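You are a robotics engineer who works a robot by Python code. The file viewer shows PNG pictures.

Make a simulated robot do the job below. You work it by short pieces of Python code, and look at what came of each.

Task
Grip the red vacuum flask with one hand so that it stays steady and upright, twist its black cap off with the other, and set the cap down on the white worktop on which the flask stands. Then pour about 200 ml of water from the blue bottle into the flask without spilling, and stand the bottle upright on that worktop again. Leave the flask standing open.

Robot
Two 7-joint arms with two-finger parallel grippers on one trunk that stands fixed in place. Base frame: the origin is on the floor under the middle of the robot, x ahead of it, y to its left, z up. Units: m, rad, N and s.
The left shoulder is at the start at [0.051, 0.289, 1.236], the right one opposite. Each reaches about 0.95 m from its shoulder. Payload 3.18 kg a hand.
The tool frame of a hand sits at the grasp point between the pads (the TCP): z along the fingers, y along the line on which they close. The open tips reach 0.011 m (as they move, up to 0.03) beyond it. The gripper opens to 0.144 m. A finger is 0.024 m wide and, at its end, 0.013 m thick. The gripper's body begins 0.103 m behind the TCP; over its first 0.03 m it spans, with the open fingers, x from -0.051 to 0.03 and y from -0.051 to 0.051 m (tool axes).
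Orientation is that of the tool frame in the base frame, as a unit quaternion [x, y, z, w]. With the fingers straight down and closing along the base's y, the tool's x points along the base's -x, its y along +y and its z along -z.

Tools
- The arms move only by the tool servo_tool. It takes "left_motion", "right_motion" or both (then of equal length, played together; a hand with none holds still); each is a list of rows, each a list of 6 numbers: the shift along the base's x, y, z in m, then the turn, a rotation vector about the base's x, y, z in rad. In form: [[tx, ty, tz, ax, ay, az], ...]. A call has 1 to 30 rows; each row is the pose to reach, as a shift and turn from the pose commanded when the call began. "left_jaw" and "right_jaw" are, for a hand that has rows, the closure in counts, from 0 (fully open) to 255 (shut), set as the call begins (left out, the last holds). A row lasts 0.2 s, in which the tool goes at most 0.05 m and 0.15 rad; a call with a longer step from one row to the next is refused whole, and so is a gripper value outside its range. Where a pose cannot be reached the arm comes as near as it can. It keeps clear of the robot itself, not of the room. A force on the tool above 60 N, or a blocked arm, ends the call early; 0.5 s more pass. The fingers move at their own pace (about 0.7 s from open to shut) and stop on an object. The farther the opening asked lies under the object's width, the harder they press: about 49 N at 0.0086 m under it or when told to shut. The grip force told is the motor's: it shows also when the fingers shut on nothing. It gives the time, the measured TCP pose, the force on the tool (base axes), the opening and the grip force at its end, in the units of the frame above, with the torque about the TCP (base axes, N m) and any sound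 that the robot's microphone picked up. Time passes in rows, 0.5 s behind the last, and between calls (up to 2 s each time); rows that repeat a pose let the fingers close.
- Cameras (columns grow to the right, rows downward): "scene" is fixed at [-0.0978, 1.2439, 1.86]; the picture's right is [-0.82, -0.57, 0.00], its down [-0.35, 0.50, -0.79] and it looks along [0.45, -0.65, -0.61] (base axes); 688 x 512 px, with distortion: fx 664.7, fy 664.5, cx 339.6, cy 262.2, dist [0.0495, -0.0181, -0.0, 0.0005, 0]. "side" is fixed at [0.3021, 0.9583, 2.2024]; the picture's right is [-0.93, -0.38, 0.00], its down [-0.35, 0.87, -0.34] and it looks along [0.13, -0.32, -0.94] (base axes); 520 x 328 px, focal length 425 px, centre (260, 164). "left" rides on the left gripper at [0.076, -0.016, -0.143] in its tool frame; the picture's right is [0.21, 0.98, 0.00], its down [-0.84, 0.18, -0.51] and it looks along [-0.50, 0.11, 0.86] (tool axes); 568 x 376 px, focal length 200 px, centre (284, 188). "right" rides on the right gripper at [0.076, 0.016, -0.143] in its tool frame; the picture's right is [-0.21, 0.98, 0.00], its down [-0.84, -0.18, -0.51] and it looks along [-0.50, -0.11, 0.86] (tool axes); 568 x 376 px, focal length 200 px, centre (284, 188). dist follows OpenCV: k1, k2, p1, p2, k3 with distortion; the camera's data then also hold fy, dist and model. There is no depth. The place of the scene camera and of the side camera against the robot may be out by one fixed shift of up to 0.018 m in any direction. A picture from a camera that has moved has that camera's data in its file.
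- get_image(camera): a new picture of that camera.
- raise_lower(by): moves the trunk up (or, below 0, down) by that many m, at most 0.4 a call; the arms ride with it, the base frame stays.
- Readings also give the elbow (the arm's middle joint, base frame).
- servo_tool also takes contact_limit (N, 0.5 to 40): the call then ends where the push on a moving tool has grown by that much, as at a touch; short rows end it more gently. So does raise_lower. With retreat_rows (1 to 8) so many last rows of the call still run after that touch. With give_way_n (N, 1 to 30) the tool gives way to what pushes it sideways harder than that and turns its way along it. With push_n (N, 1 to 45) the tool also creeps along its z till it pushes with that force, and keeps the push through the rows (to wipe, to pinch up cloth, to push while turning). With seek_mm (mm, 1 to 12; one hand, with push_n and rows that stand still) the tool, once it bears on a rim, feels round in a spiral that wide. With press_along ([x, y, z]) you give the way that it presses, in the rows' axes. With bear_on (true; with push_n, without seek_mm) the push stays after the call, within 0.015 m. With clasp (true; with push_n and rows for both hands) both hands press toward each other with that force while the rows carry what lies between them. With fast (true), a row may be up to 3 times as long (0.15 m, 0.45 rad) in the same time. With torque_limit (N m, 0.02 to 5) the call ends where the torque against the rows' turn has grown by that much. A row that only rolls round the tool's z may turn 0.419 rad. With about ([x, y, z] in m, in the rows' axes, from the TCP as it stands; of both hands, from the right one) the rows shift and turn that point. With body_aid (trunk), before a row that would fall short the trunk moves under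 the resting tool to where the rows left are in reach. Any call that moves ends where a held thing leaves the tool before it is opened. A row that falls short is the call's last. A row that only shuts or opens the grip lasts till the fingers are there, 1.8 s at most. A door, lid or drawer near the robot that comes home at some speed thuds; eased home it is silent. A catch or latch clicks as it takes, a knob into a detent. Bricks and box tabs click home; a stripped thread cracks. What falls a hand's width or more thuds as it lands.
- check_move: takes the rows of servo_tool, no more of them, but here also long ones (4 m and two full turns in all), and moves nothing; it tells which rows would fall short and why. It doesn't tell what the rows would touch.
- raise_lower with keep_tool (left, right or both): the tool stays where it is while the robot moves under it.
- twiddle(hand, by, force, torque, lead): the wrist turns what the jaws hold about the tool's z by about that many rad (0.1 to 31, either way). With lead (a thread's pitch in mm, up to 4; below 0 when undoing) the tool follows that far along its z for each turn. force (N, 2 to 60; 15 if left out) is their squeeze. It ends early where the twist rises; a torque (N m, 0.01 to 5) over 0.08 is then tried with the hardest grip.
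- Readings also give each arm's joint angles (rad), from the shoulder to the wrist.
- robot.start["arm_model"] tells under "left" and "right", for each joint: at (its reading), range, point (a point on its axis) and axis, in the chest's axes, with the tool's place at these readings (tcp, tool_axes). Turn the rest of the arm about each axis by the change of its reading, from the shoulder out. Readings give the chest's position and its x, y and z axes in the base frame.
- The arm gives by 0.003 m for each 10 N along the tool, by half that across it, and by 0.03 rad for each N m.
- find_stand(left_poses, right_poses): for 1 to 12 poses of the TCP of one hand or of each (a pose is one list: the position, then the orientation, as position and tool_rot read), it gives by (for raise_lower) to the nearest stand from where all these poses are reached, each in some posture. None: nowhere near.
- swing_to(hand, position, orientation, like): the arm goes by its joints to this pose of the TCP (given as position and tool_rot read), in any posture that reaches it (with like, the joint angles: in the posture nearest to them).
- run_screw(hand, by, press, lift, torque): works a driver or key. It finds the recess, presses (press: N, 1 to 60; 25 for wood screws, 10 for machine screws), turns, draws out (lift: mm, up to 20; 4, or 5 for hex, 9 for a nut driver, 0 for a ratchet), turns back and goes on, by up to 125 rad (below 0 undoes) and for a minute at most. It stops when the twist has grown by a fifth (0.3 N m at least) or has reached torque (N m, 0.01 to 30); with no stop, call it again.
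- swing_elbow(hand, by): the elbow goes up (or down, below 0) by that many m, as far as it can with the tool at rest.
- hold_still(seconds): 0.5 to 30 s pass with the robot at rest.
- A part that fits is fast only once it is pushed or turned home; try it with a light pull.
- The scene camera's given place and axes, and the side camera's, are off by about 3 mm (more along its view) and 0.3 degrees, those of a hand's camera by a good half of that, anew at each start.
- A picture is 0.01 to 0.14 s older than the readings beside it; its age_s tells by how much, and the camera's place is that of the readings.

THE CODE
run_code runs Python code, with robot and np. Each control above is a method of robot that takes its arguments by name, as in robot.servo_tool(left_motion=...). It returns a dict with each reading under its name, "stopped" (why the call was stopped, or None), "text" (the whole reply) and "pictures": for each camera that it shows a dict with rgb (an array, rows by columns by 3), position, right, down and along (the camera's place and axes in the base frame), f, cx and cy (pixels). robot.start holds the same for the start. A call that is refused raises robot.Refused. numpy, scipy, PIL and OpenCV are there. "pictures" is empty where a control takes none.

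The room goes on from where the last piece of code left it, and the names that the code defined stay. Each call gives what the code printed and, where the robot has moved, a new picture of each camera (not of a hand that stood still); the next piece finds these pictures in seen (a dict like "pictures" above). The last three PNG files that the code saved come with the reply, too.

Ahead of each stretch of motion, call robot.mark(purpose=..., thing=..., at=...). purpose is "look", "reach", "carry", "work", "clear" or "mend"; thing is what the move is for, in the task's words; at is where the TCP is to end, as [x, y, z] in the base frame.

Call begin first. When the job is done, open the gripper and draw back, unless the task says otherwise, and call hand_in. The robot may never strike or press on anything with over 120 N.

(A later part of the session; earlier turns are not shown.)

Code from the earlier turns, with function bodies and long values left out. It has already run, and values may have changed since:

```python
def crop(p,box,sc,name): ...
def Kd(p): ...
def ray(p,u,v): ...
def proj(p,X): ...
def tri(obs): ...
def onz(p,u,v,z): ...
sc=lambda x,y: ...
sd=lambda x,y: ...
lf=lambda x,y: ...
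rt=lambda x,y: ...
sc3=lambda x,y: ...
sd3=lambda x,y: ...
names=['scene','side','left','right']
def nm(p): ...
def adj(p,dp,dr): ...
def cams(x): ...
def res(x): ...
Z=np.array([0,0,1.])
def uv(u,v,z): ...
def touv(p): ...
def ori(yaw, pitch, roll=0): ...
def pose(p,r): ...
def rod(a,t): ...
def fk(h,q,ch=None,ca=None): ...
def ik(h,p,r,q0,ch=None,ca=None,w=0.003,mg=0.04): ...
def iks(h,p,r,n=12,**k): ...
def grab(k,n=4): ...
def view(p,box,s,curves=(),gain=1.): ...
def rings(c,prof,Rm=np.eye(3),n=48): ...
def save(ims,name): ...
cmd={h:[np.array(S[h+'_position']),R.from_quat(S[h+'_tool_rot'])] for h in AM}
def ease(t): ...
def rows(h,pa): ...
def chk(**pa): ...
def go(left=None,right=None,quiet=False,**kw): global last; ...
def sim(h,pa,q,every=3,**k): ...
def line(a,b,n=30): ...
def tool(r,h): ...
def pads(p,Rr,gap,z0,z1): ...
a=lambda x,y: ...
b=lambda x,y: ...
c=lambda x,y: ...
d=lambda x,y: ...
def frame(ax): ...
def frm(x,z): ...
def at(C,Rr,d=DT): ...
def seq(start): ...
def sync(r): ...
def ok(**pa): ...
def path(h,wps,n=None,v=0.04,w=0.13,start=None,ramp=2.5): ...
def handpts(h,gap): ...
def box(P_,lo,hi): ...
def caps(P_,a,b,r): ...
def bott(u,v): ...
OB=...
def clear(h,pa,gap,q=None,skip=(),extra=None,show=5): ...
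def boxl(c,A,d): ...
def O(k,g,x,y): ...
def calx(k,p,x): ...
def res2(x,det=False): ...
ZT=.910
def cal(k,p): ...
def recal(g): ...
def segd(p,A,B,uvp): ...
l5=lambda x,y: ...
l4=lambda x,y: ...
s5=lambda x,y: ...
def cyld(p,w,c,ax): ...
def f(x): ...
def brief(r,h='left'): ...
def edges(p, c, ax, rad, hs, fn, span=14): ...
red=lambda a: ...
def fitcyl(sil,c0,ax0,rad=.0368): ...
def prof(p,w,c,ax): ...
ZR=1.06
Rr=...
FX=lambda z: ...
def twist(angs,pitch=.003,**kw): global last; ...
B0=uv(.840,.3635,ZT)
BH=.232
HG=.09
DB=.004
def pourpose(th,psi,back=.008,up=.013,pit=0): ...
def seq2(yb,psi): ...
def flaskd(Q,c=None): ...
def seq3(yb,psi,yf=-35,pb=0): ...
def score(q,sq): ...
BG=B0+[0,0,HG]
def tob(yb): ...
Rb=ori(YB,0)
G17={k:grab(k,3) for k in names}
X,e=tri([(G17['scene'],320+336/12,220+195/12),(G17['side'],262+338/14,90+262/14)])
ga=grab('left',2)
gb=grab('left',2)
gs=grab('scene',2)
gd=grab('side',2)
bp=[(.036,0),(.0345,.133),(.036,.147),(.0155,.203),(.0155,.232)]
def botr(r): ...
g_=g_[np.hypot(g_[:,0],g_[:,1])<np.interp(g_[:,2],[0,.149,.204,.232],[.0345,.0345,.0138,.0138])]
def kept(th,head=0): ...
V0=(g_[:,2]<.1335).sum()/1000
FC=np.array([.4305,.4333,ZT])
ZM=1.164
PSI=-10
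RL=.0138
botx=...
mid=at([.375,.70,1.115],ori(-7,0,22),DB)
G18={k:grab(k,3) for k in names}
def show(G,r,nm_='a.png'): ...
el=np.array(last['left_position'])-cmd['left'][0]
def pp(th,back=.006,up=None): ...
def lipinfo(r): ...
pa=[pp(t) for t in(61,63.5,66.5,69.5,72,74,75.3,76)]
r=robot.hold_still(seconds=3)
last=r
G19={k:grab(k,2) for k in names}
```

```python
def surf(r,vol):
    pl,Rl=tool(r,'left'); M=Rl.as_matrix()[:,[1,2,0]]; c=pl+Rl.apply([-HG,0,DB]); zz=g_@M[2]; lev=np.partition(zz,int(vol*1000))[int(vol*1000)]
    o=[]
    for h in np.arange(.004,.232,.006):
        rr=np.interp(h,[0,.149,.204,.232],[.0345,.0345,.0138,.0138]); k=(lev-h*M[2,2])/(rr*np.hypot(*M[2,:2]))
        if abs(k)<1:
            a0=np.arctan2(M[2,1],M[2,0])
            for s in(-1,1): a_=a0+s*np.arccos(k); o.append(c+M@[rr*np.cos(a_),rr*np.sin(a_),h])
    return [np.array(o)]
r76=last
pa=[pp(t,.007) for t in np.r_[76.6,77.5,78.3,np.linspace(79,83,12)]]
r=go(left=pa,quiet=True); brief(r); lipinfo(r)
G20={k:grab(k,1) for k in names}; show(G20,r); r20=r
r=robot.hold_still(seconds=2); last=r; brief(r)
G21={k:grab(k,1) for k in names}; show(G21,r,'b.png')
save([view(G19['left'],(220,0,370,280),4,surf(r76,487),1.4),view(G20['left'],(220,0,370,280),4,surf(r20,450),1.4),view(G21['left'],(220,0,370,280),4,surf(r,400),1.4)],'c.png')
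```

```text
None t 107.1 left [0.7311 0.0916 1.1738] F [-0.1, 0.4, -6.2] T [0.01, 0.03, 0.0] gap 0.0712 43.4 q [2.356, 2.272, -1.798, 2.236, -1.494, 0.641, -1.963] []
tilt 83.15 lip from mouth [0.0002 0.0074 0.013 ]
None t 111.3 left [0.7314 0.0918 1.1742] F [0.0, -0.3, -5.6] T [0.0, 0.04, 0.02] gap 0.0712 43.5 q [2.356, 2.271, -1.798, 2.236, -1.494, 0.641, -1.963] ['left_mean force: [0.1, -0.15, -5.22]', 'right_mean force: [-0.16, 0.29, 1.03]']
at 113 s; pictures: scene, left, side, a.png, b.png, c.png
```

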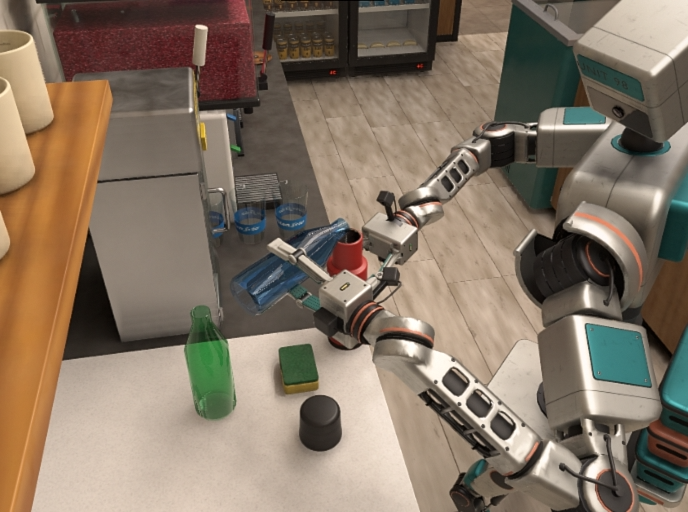

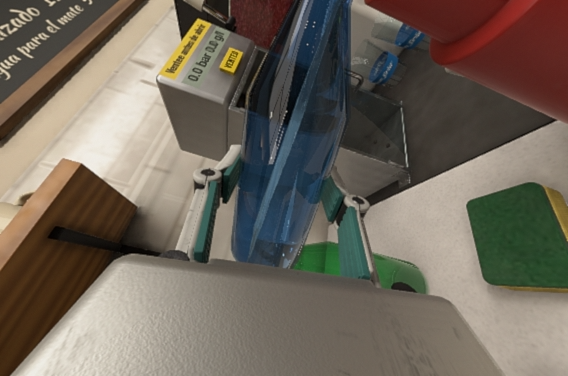

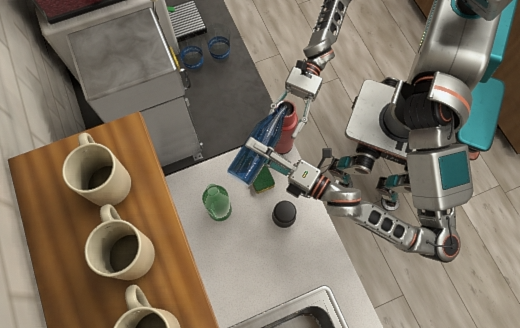

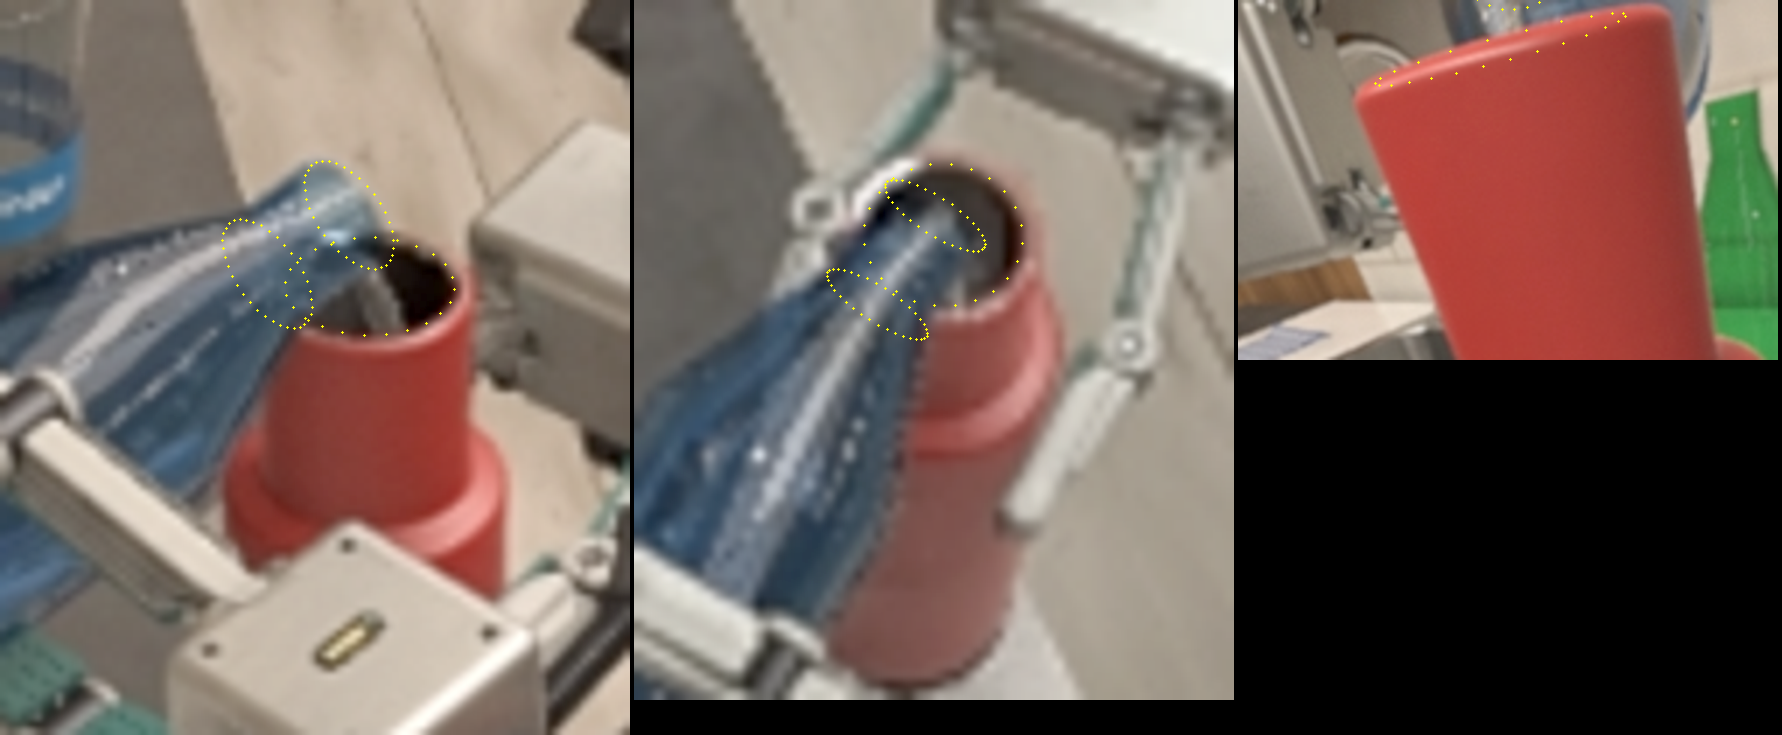

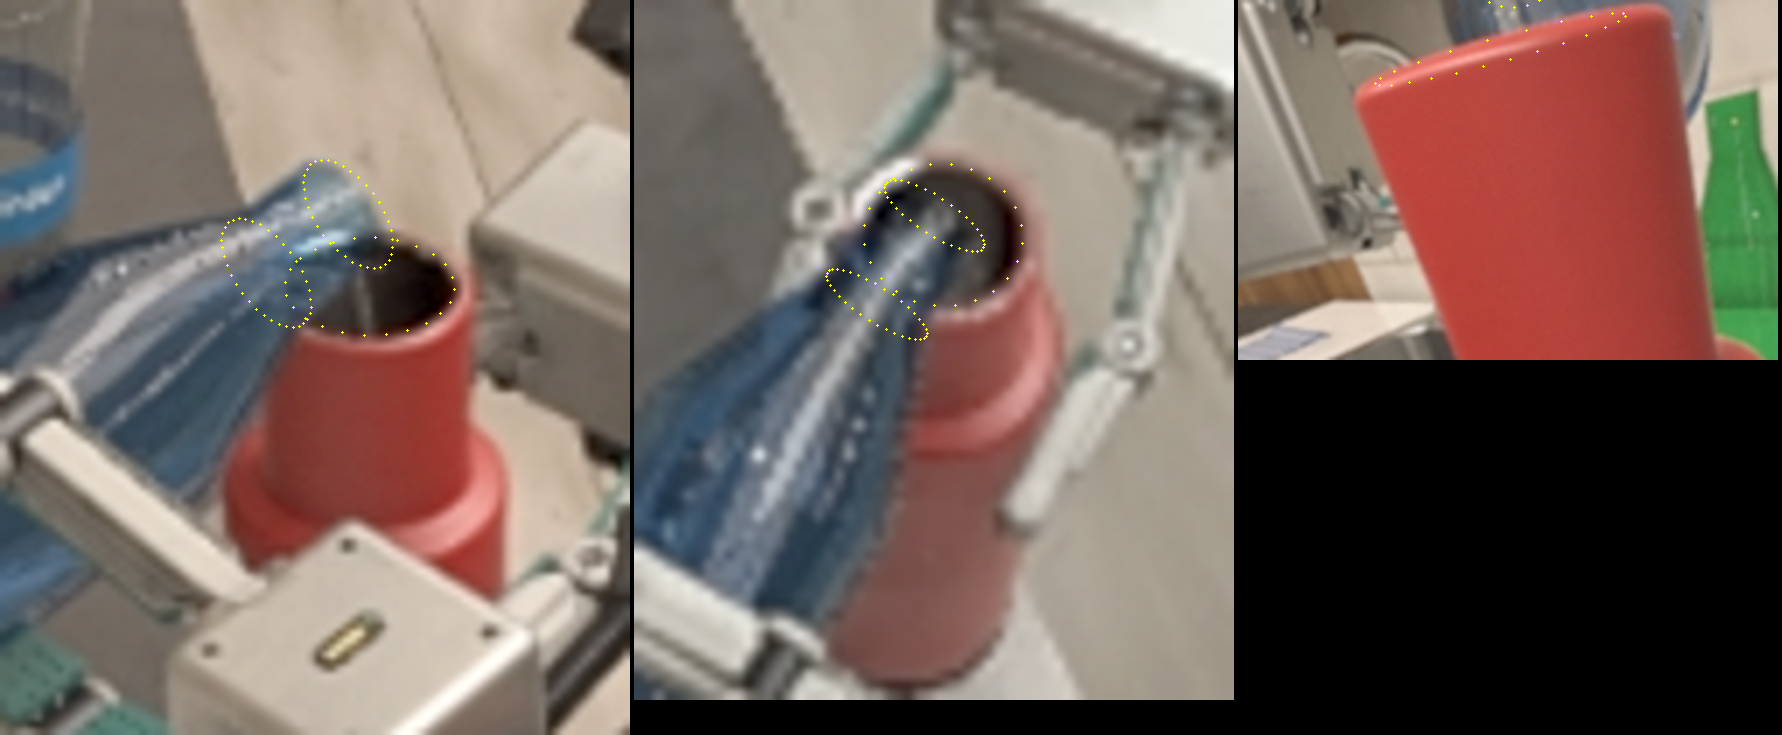

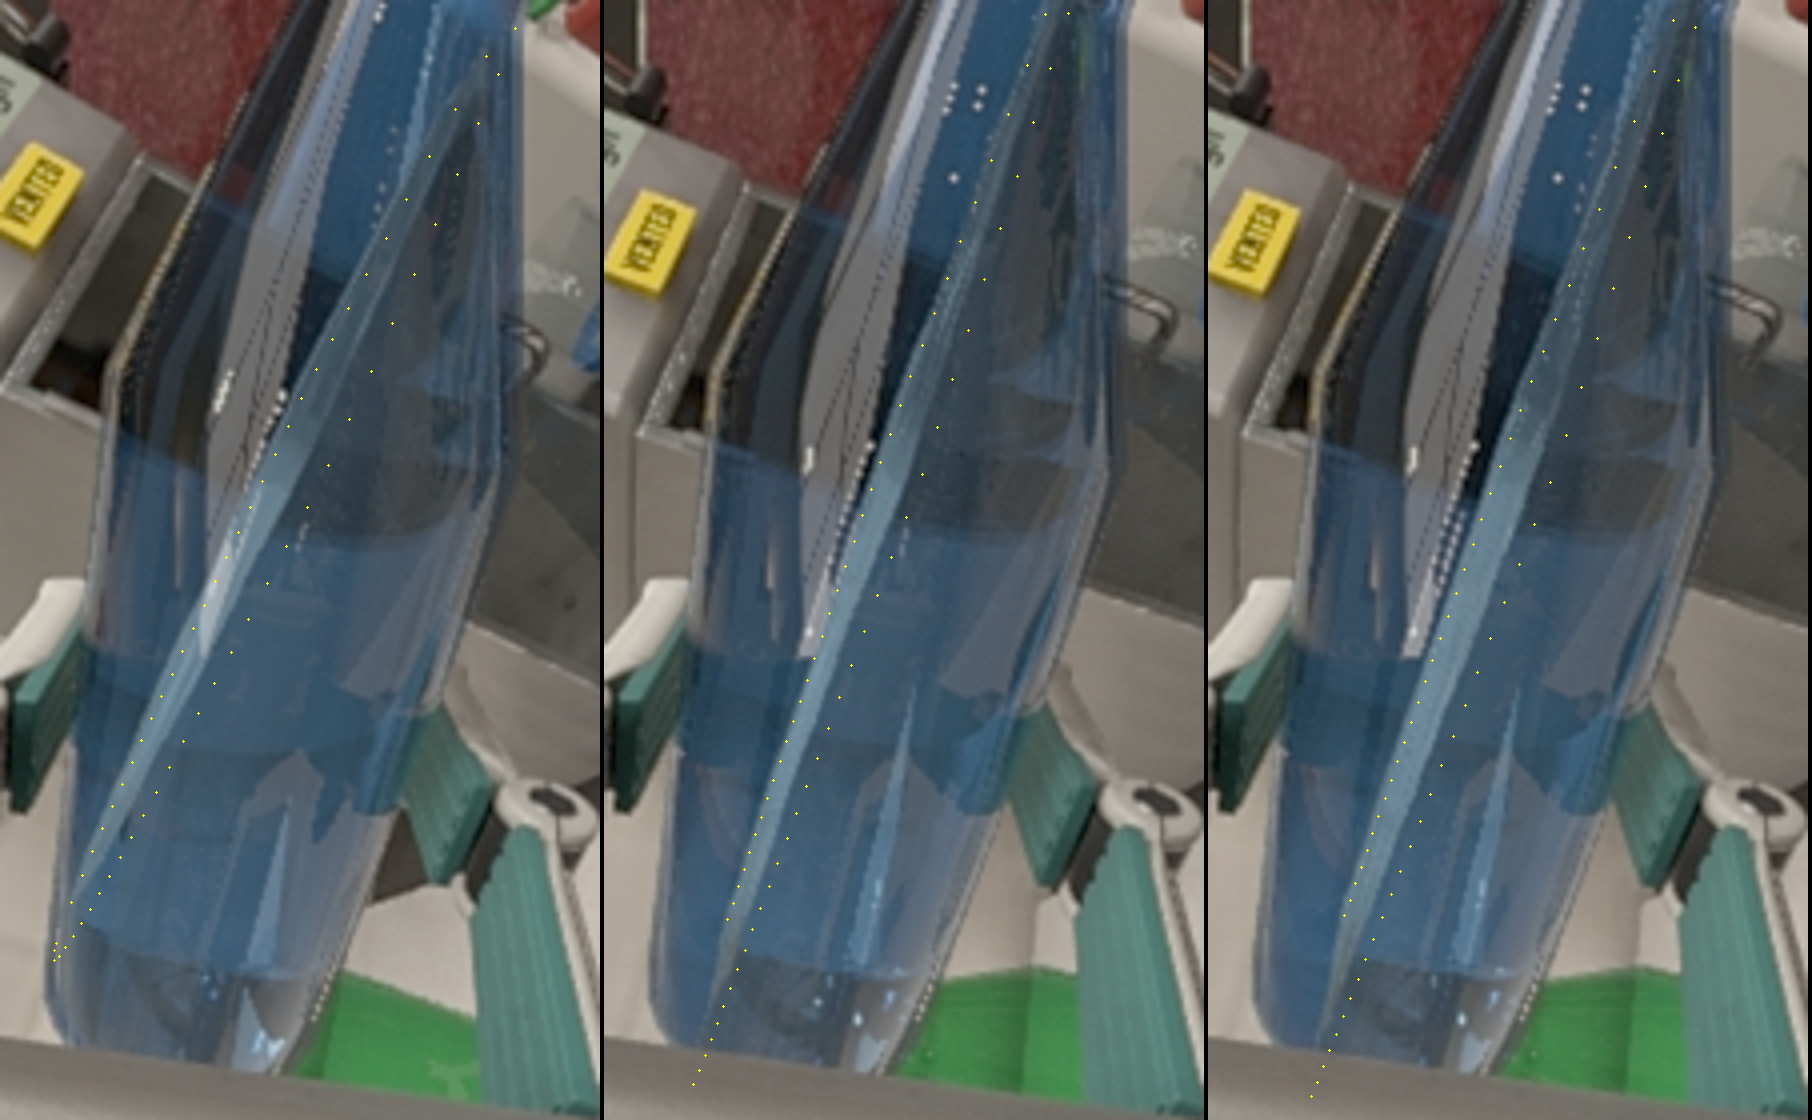

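```python
g0=grab('left',1); rA=last
pa=[pp(t,.007) for t in np.linspace(83.4,86.3,9)]
r=go(left=pa,quiet=True); brief(r); lipinfo(r)
G22={k:grab(k,1) for k in names}; show(G22,r)
r=robot.hold_still(seconds=3); last=r; brief(r)
G23={k:grab(k,1) for k in names}; show(G23,r,'b.png')
save([view(g0,(220,0,370,280),4,surf(rA,390),1.4),view(G23['left'],(220,0,370,280),4,surf(r,287),1.4),view(G23['left'],(220,0,370,280),4,surf(r,307),1.4)],'c.png')
```

```text
None t 118.7 left [0.7292 0.0907 1.1819] F [-0.1, 0.2, -4.6] T [-0.02, 0.02, 0.0] gap 0.0712 43.1 q [2.346, 2.257, -1.773, 2.236, -1.503, 0.648, -1.988] []
tilt 86.24 lip from mouth [-0.0002  0.0053  0.0134]
None t 123.9 left [0.729  0.0907 1.1819] F [0.2, -0.4, -5.2] T [-0.01, 0.04, -0.02] gap 0.0712 43.3 q [2.346, 2.257, -1.773, 2.236, -1.503, 0.648, -1.988] ['left_mean force: [-0.03, -0.06, -4.22]', 'right_mean force: [0.26, 0.15, 0.86]']
at 126 s; pictures: scene, left, side, a.png, b.png, c.png
```

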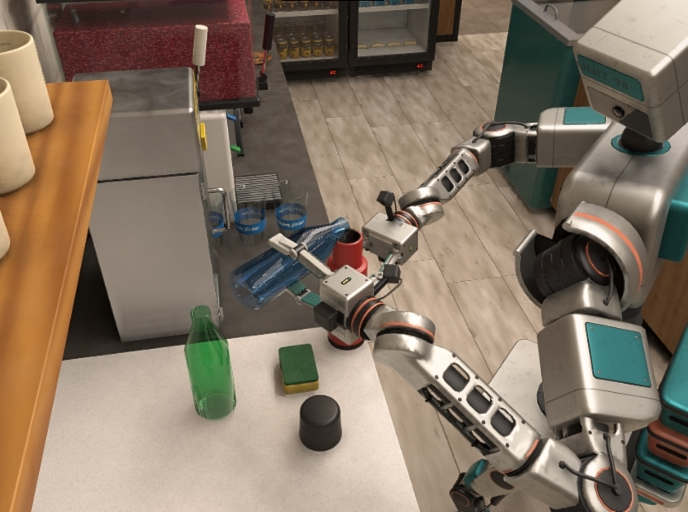

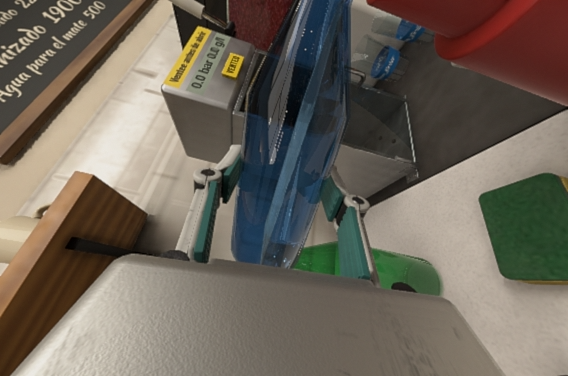

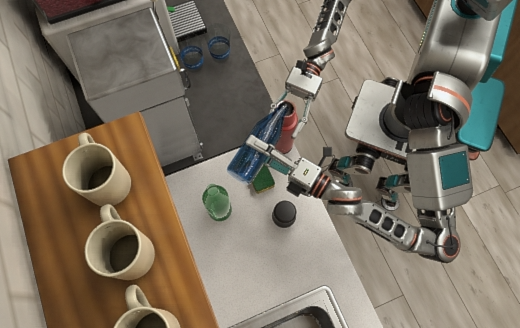

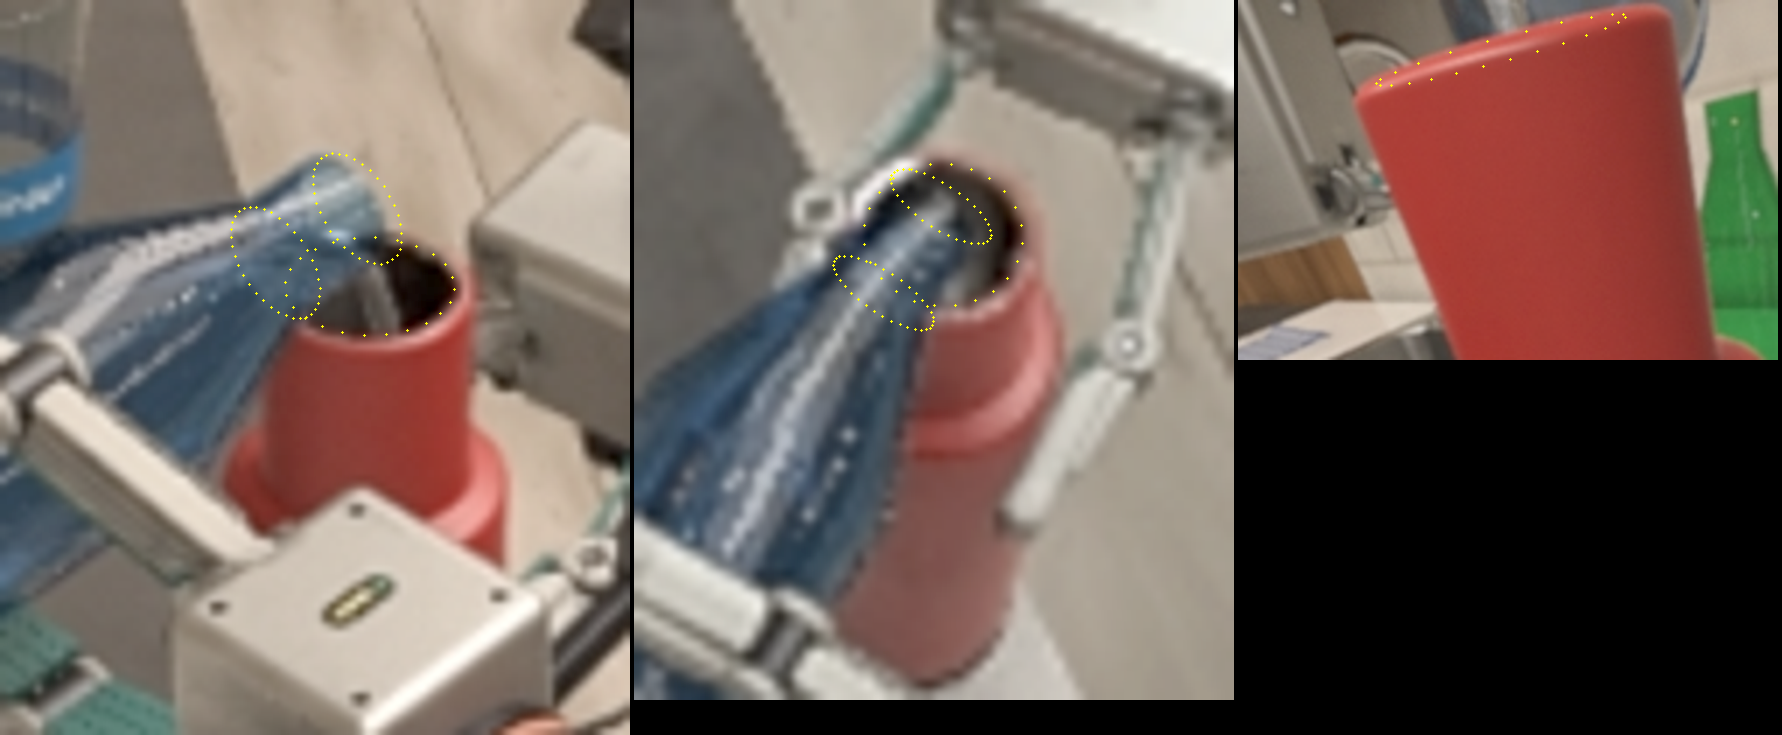

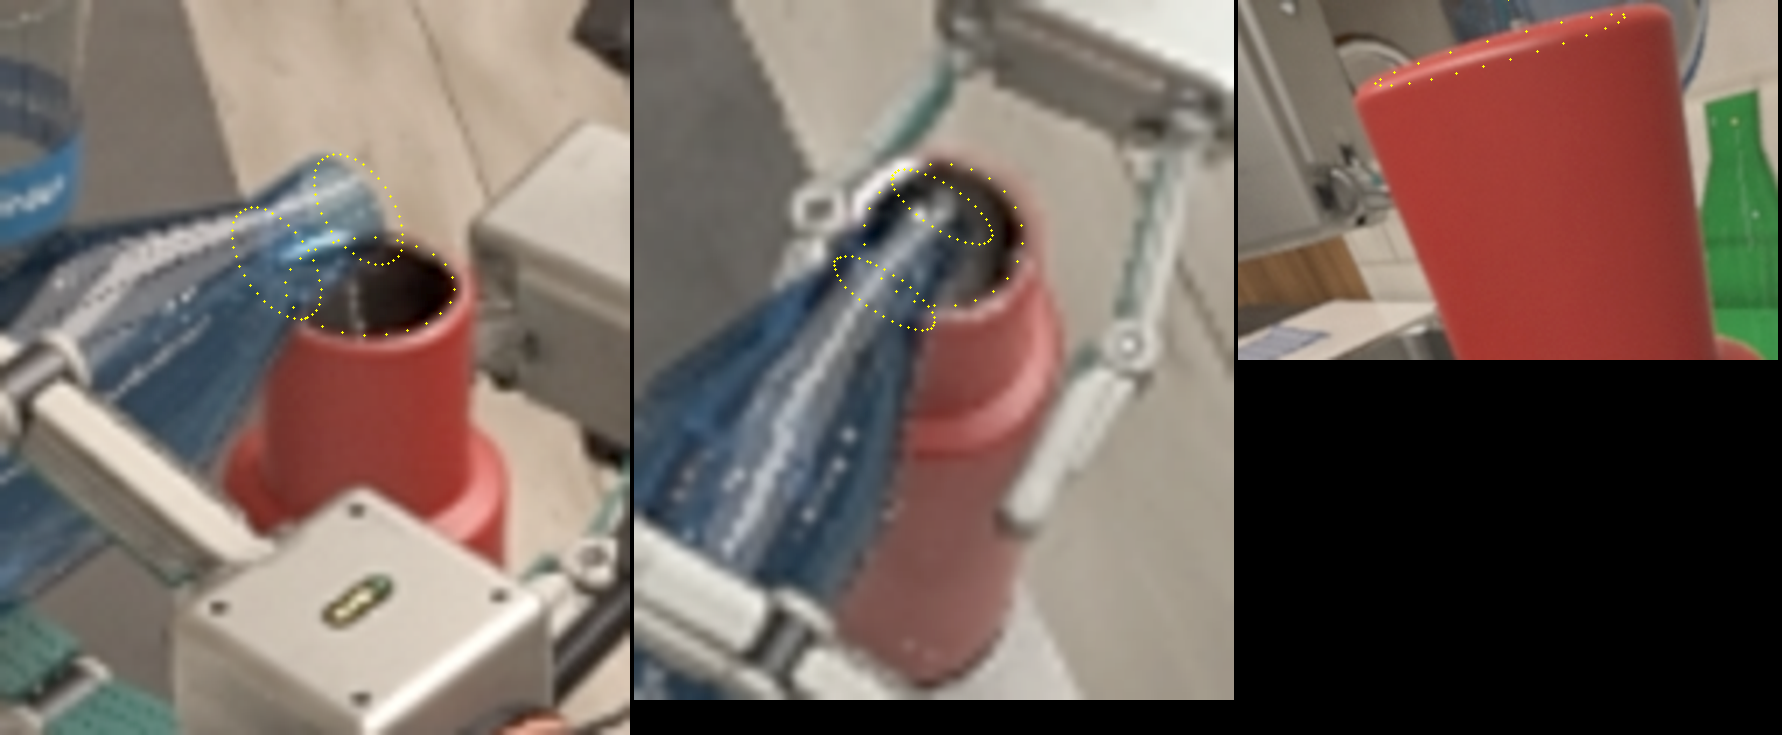

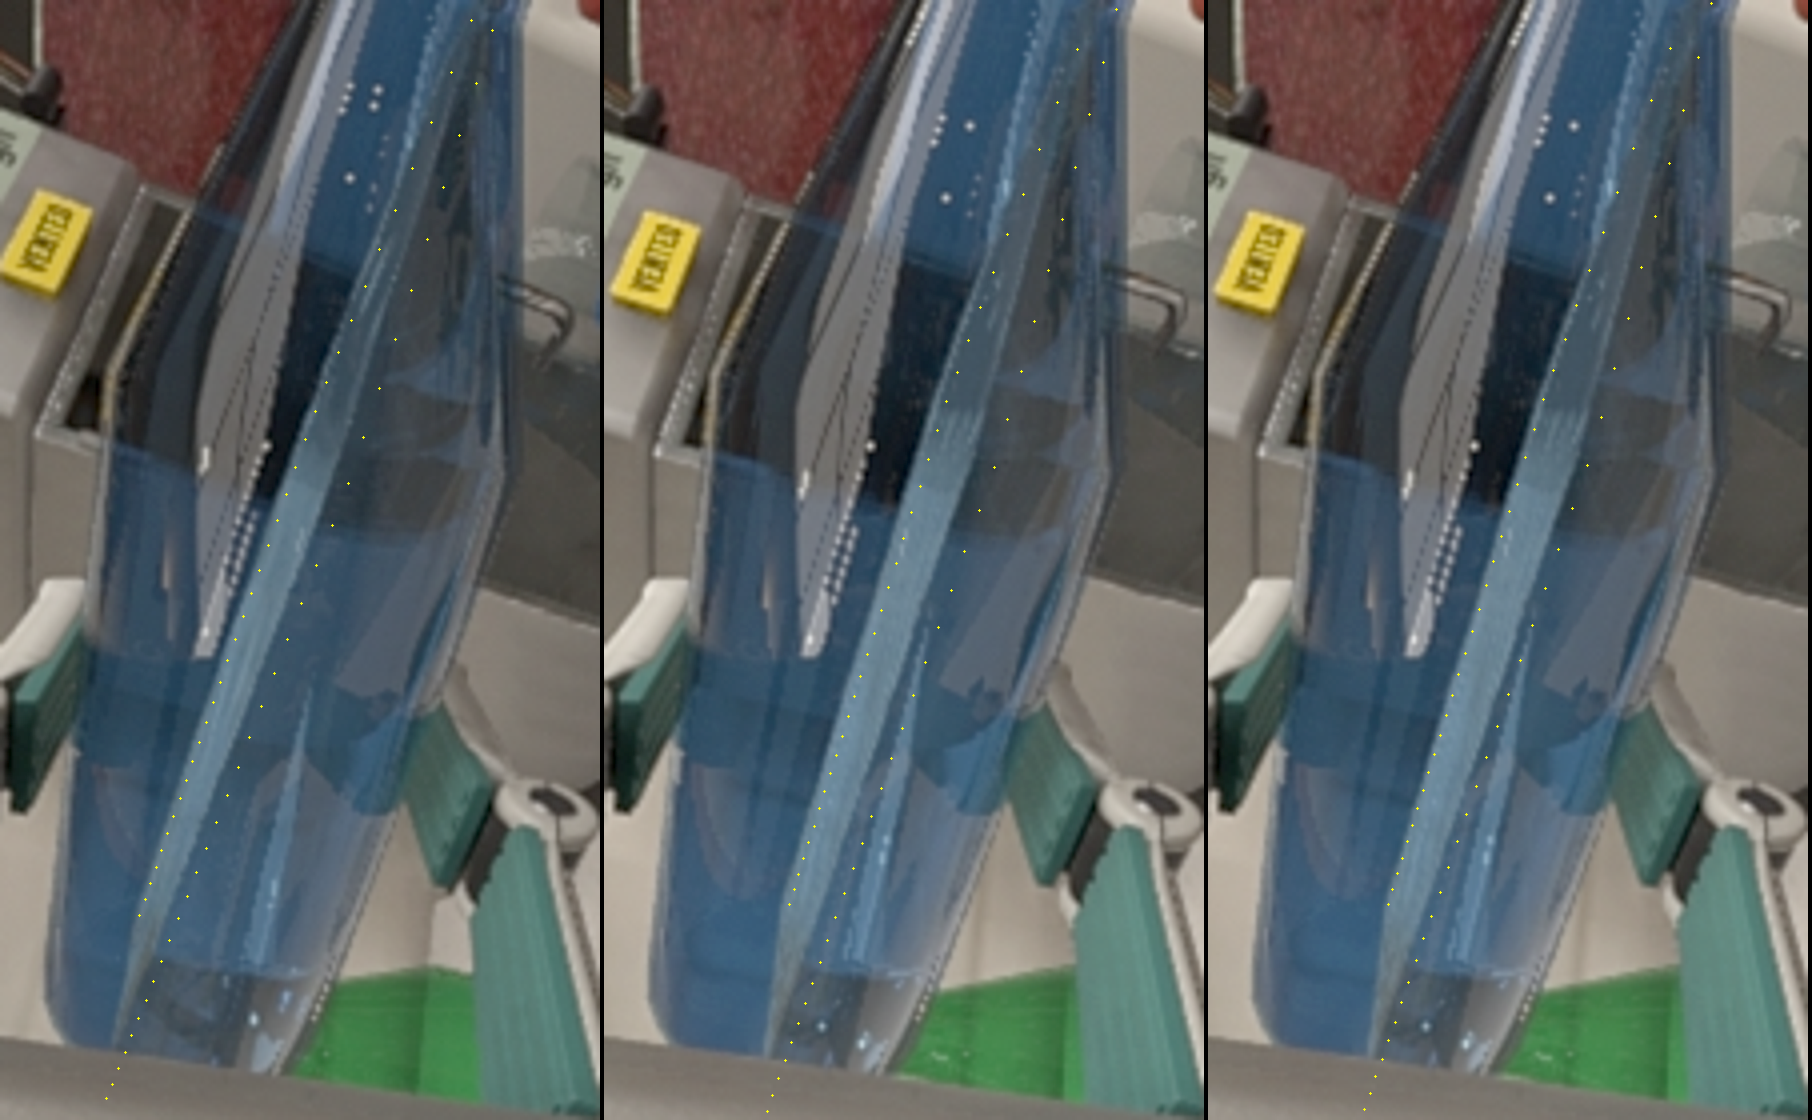

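```python
rB=last; g1=grab('left',3); gs=grab('scene',1)
from scipy.ndimage import gaussian_filter1d
def band(g,r,vol):
    w=proj(g,surf(r,vol)[0]); A_,B_=w[0::2],w[1::2]; out=[]
    for y in (150,160,170,180,190,200):
        xs=sorted(np.interp(y+.5,a_[::-1,1],a_[::-1,0]) for a_ in(A_,B_))
        row=gaussian_filter1d(g['rgb'][y,:,1].astype(float),.7); d=np.diff(row); i0=int(xs[0])-5; i1=int(xs[1])-8
        l=i0+d[i0:i0+9].argmax()+1; rr=i1+d[i1:i1+7].argmin()+1; out.append([l-xs[0],rr-xs[1]])
    return np.round(np.median(out,0),1)
print('base',band(G19['left'],r76,487))
for v in(280,290,300,310,320): print(v,band(g1,rB,v))
save([view(g1,(220,0,370,280),4,surf(rB,297),1.4),view(gs,(295,195,385,300),7,(),1.3)],'c.png')
```

```text
base [-1.9 -5. ]
280 [-2.2 -5.3]
290 [-1.4 -4.1]
300 [-0.7 -2.9]
310 [ 0.1 -1.6]
320 [ 0.9 -2.4]
at 130 s; pictures: c.png
```

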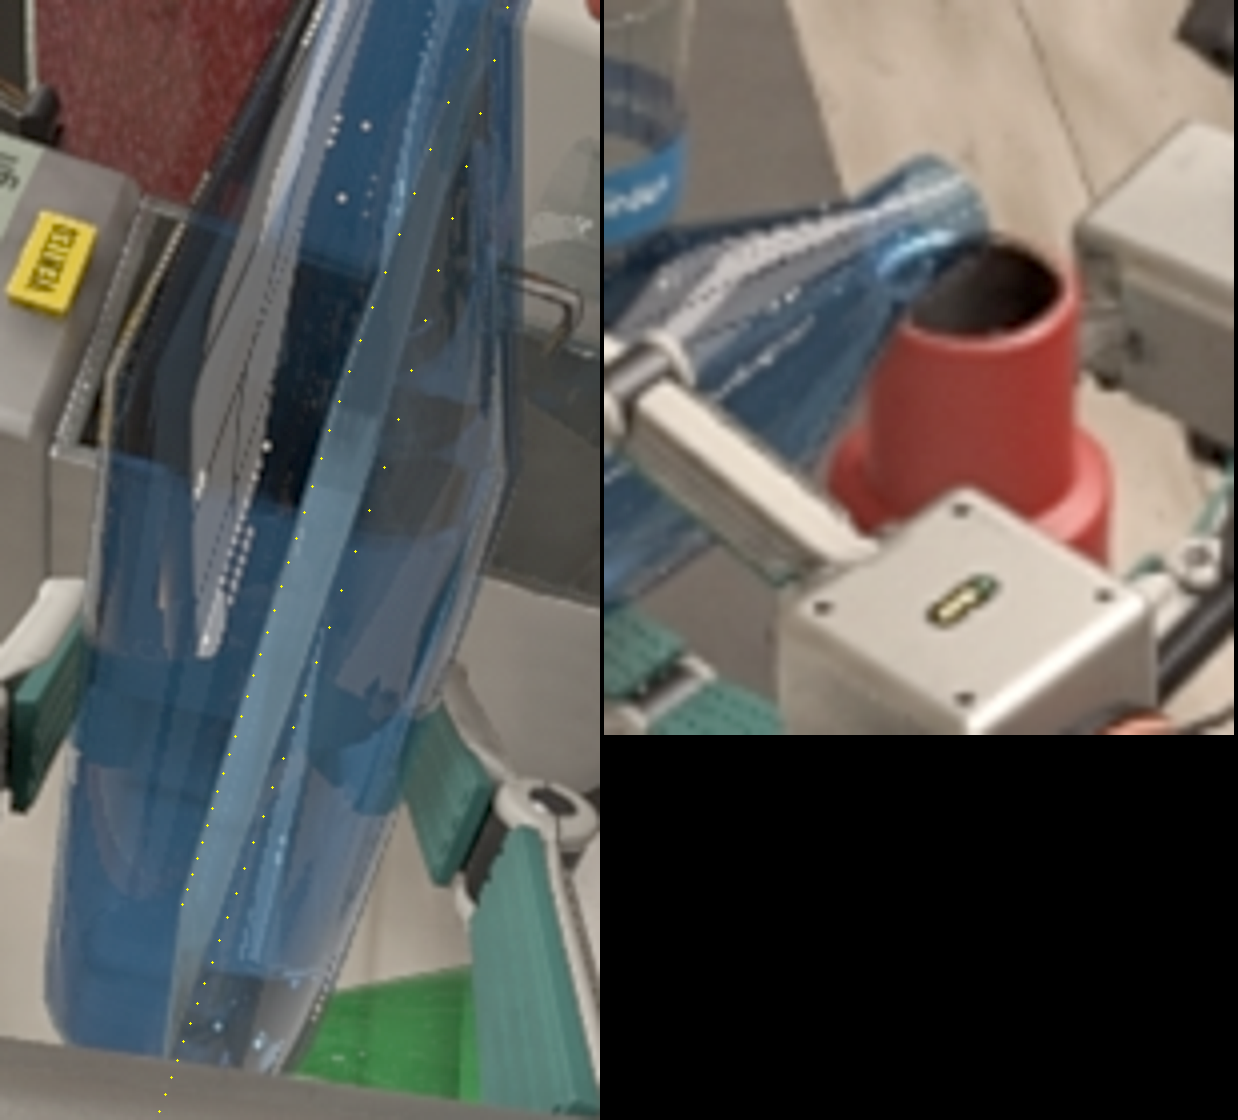

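```python
robot.mark(purpose='carry',thing='blue bottle',at=list(map(float,at(BG,Rb,DB)[0])))
pa=[pp(t,.007) for t in(85,82,77.5,72,66,60)]
rest=path('left',[mid,at(BG+[.003,-.03,.05],Rb,DB),at(BG+[0,-.001,.015],Rb,DB),at(BG+[0,-.001,0],Rb,DB)],start=pa[-1],n=19,ramp=3)
pa=pa+rest[1:]; clear('left',pa,.072,skip=('blue',),extra=botx,show=6)
print(max((b_[1]*a_[1].inv()).magnitude() for a_,b_ in zip(pa,pa[1:])),max(np.linalg.norm(b_[0]-a_[0]) for a_,b_ in zip(pa,pa[1:])),[round(p[2],4) for p,_ in pa[-5:]])
if ok(left=pa):
    r=go(left=pa,quiet=True); brief(r)
g=grab('left',3); pl,Rl=tool(r,'left')
cv=rings(pl+Rl.apply([-HG,0,DB]),[(.0345,.133-.0535)],Rl.as_matrix()[:,[1,2,0]],36)
save([view(ga,(180,0,420,290),3),view(g,(180,0,420,290),3,cv)],'a.png')
```

```text
0 [ 2.34  2.27 -1.79  2.24 -1.51  0.63 -1.97] [-0.09  0.59  1.02]
   6 [ 2.34  2.36 -1.88  2.27 -1.45  0.58 -1.61] [-0.11  0.57  1.  ]
   12 [ 2.37  2.45 -1.77  2.03 -1.2   0.85 -1.57] [-0.13  0.54  0.98]
   18 [ 2.39  2.4  -1.79  1.59 -1.06  1.09 -1.57] [-0.11  0.56  0.98]
   23 [ 2.49  2.34 -1.91  1.3  -1.02  1.23 -1.76] [-0.08  0.57  0.98]
  rows 24 ikerr 0.0000 jointmargin 0.11 {'white': (-0.0, 23, 48), 'green': (0.033, 8, 53), 'flask': (0.008, 2, 144), 'cap': (0.048, 14, 63)}
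0.10471975511965989 0.027357288557885696 [np.float64(1.0518), np.float64(1.0344), np.float64(1.0167), np.float64(1.0045), np.float64(1.0)]
None t 135.8 left [0.8383 0.3663 0.9995] F [1.4, 0.5, -3.1] T [0.02, -0.01, -0.02] gap 0.0712 43.5 q [2.485, 2.34, -1.906, 1.293, -1.016, 1.23, -1.772] []
at 136 s; pictures: scene, left, side, a.png
```

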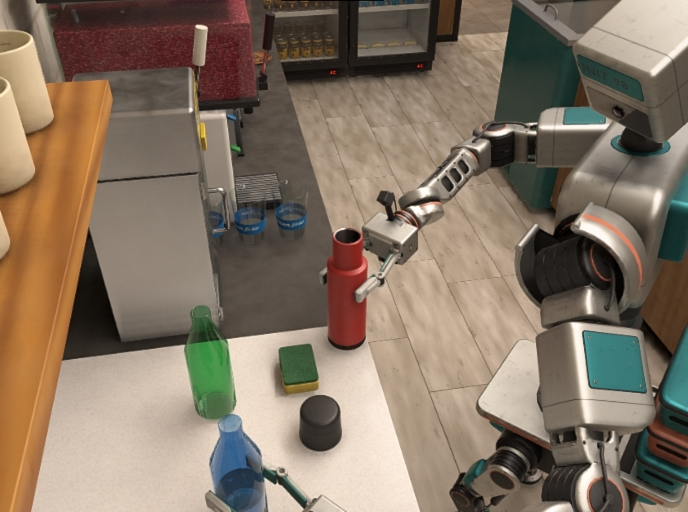

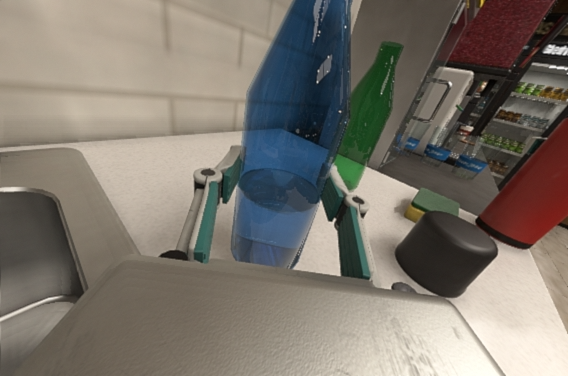

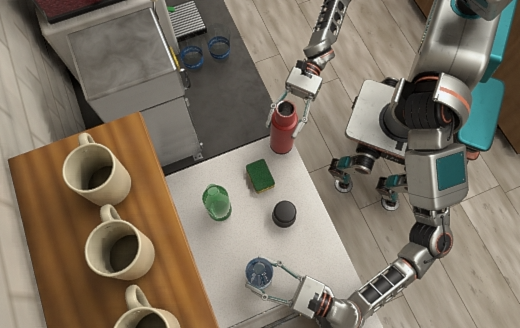

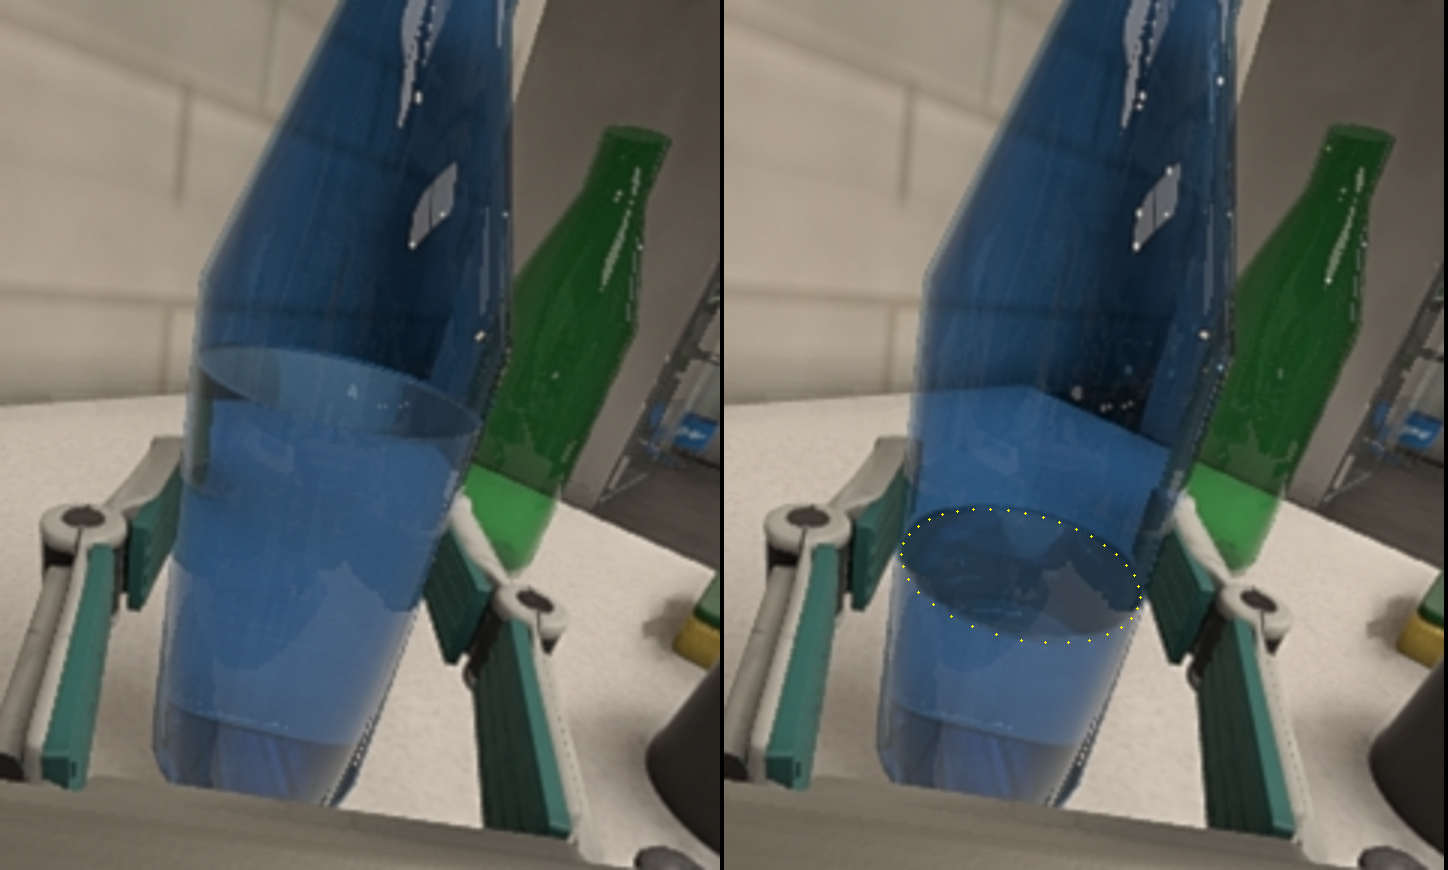

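```python
FE=uv(.850,.003,ZT); HF=.125
def seq4(yf,pit,ye):
    out=[]
    def add(n,w,skip=(),gap=.073,**k):
        st=out[-1][1][-1] if out else cmd['left']; out.append((n,path('left',w,start=st,**k),None,skip,gap))
    R1,R2=ori(yf,pit),ori(ye,pit); g1=FX(ZT+HF); g2=FE+[0,0,HF]
    add('to flask',[at(BG+[0,0,.01],Rb,.085),(np.array([.25,.68,1.06]),ori((yf-3)/2-5,pit*.6)),at(g1,R1,.09)],('rhand',),.105)
    add('in',[at(g1,R1,DB)],('rhand',),.105)
    add('pour',[at(g1+[0,0,.045],R1,DB),at(uv(.76,-.002,ZT+HF+.05),ori((yf+ye)/2+8,pit),DB),at(g2+uv(-.008,0,.02),R2,DB),at(g2,R2,DB)],('rhand','flask'),.074,n=18)
    add('out',[at(g2,R2,.10),at(g2+uv(-.02,0,.07),R2,.14)],('rhand','flask'),.09)
    return out
q0=np.array(last['left_joint angles'])
for yf,pit,ye in((-30,0,10),(-30,25,15),(-30,40,20),(-20,40,20),(-10,45,25),(-30,33,12)):
    print(yf,pit,ye,score(q0,seq4(yf,pit,ye)))
```

```text
Traceback (most recent call last):
  File "code59", line 15, in <module>
    print(yf,pit,ye,score(q0,seq4(yf,pit,ye)))
                             ~~~~^^^^^^^^^^^
  File "code59", line 10, in seq4
    add('pour',[at(g1+[0,0,.045],R1,DB),at(uv(.76,-.002,ZT+HF+.05),ori((yf+ye)/2+8,pit),DB),at(g2+uv(-.008,0,.02),R2,DB),at(g2,R2,DB)],('rhand','flask'),.074,n=18)
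    ~~~^^^^^^^^^^^^^^^^^^^^^^^^^^^^^^^^^^^^^^^^^^^^^^^^^^^^^^^^^^^^^^^^^^^^^^^^^^^^^^^^^^^^^^^^^^^^^^^^^^^^^^^^^^^^^^^^^^^^^^^^^^^^^^^^^^^^^^^^^^^^^^^^^^^^^^^^^^^^
TypeError: seq4.<locals>.add() got multiple values for argument 'n'
at 136 s; pictures: none, as the robot has not moved
```

```python
def seq4(yf,pit,ye):
    out=[]
    def add(name,w,skip=(),gap=.073,**k):
        st=out[-1][1][-1] if out else cmd['left']; out.append((name,path('left',w,start=st,**k),None,skip,gap))
    R1,R2=ori(yf,pit),ori(ye,pit); g1=FX(ZT+HF); g2=FE+[0,0,HF]
    add('to flask',[at(BG+[0,0,.01],Rb,.085),(np.array([.25,.68,1.06]),ori((yf-3)/2-5,pit*.6)),at(g1,R1,.10)],('rhand',),.105)
    add('in',[at(g1,R1,DB)],('rhand',),.105)
    add('pour',[at(g1+[0,0,.045],R1,DB),at(uv(.76,-.002,ZT+HF+.05),ori((yf+ye)/2+8,pit),DB),at(g2+uv(-.008,0,.02),R2,DB),at(g2,R2,DB)],('rhand','flask'),.074,n=18)
    add('out',[at(g2,R2,.10),at(g2+uv(-.02,0,.07),R2,.14)],('rhand','flask'),.09)
    return out
for yf,pit,ye in((-30,0,10),(-30,25,15),(-30,40,20),(-20,40,20),(-10,45,25),(-30,33,12)):
    print(yf,pit,ye,score(q0,seq4(yf,pit,ye)))
```

```text
-30 0 10 ('err 0.014', 'margins', array([0.38, 0.04, 0.04, 0.04, 1.85, 1.38, 0.63]), 'maxstep 0.34', 'pour', array([ 2.4 ,  1.85, -2.53,  2.09, -0.31, -0.61, -1.2 ]))
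-30 25 15 ('err 0.011', 'margins', array([0.48, 0.04, 0.62, 0.06, 0.08, 1.38, 0.04]), 'maxstep 1.65', 'pour', array([ 2.03,  1.7 , -1.95,  2.11, -2.78,  0.94,  0.82]))
-30 40 20 ('err 0.000', 'margins', array([0.48, 0.04, 0.66, 0.11, 0.32, 0.93, 1.16]), 'maxstep 0.16', 'pour', array([ 1.53,  1.56, -1.31,  2.01, -2.54,  1.29,  0.56]))
-20 40 20 ('err 0.009', 'margins', array([0.22, 0.04, 0.24, 0.04, 0.28, 0.86, 1.16]), 'maxstep 0.40', 'pour', array([ 2.54,  1.56, -2.32,  2.01, -2.53,  1.28,  0.57]))
-10 45 25 ('err 0.025', 'margins', array([0.05, 0.04, 0.16, 0.04, 0.31, 0.77, 1.16]), 'maxstep 0.62', 'pour', array([ 2.61,  1.46, -2.41,  1.96, -2.48,  1.38,  0.62]))
-30 33 12 ('err 0.001', 'margins', array([0.42, 0.04, 0.3 , 0.09, 0.34, 1.06, 1.16]), 'maxstep 0.43', 'pour', array([ 2.47,  1.69, -2.26,  2.04, -2.51,  1.07,  0.48]))
at 136 s; pictures: none, as the robot has not moved
```

```python
sq=seq4(-34,40,20); q=None
for name,pa,ex,skip,gap in sq:
    print(name); q=clear('left',pa,gap,q,skip,show=0)
pa=sq[0][1]; n=len(pa)
pr=path('right',[at(FX(ZR),Rr,.09),(np.array([.39,.16,1.10]),ori(78,10))],n=n); clear('right',pr,.11,skip=('rhand',),show=0)
print(ok(left=pa,right=pr))
allp=(sq[0][1][1::2]+sq[1][1]+sq[2][1][1::2]+sq[3][1][1::2]); print(len(allp),ok(left=allp,right=(pr[1::2]+[pr[-1]]*30)[:len(allp)]))
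```

```text
to flask
  rows 16 ikerr 0.0000 jointmargin 0.06 {'white': (0.023, 0, 53), 'blue': (0.012, 5, 6), 'flask': (0.037, 15, 5)}
in
  rows 5 ikerr 0.0000 jointmargin 0.16 {'flask': (0.015, 2, 5)}
pour
  rows 18 ikerr 0.0000 jointmargin 0.15 {'machine': (0.023, 15, 28), 'green': (0.028, 17, 3)}
out
  rows 8 ikerr 0.0000 jointmargin 0.27 {'machine': (0.021, 0, 28), 'green': (0.02, 0, 8)}
  rows 16 ikerr 0.0000 jointmargin 0.06 {'flask': (0.017, 1, 0)}
True
26 True
at 136 s; pictures: scene, side
```

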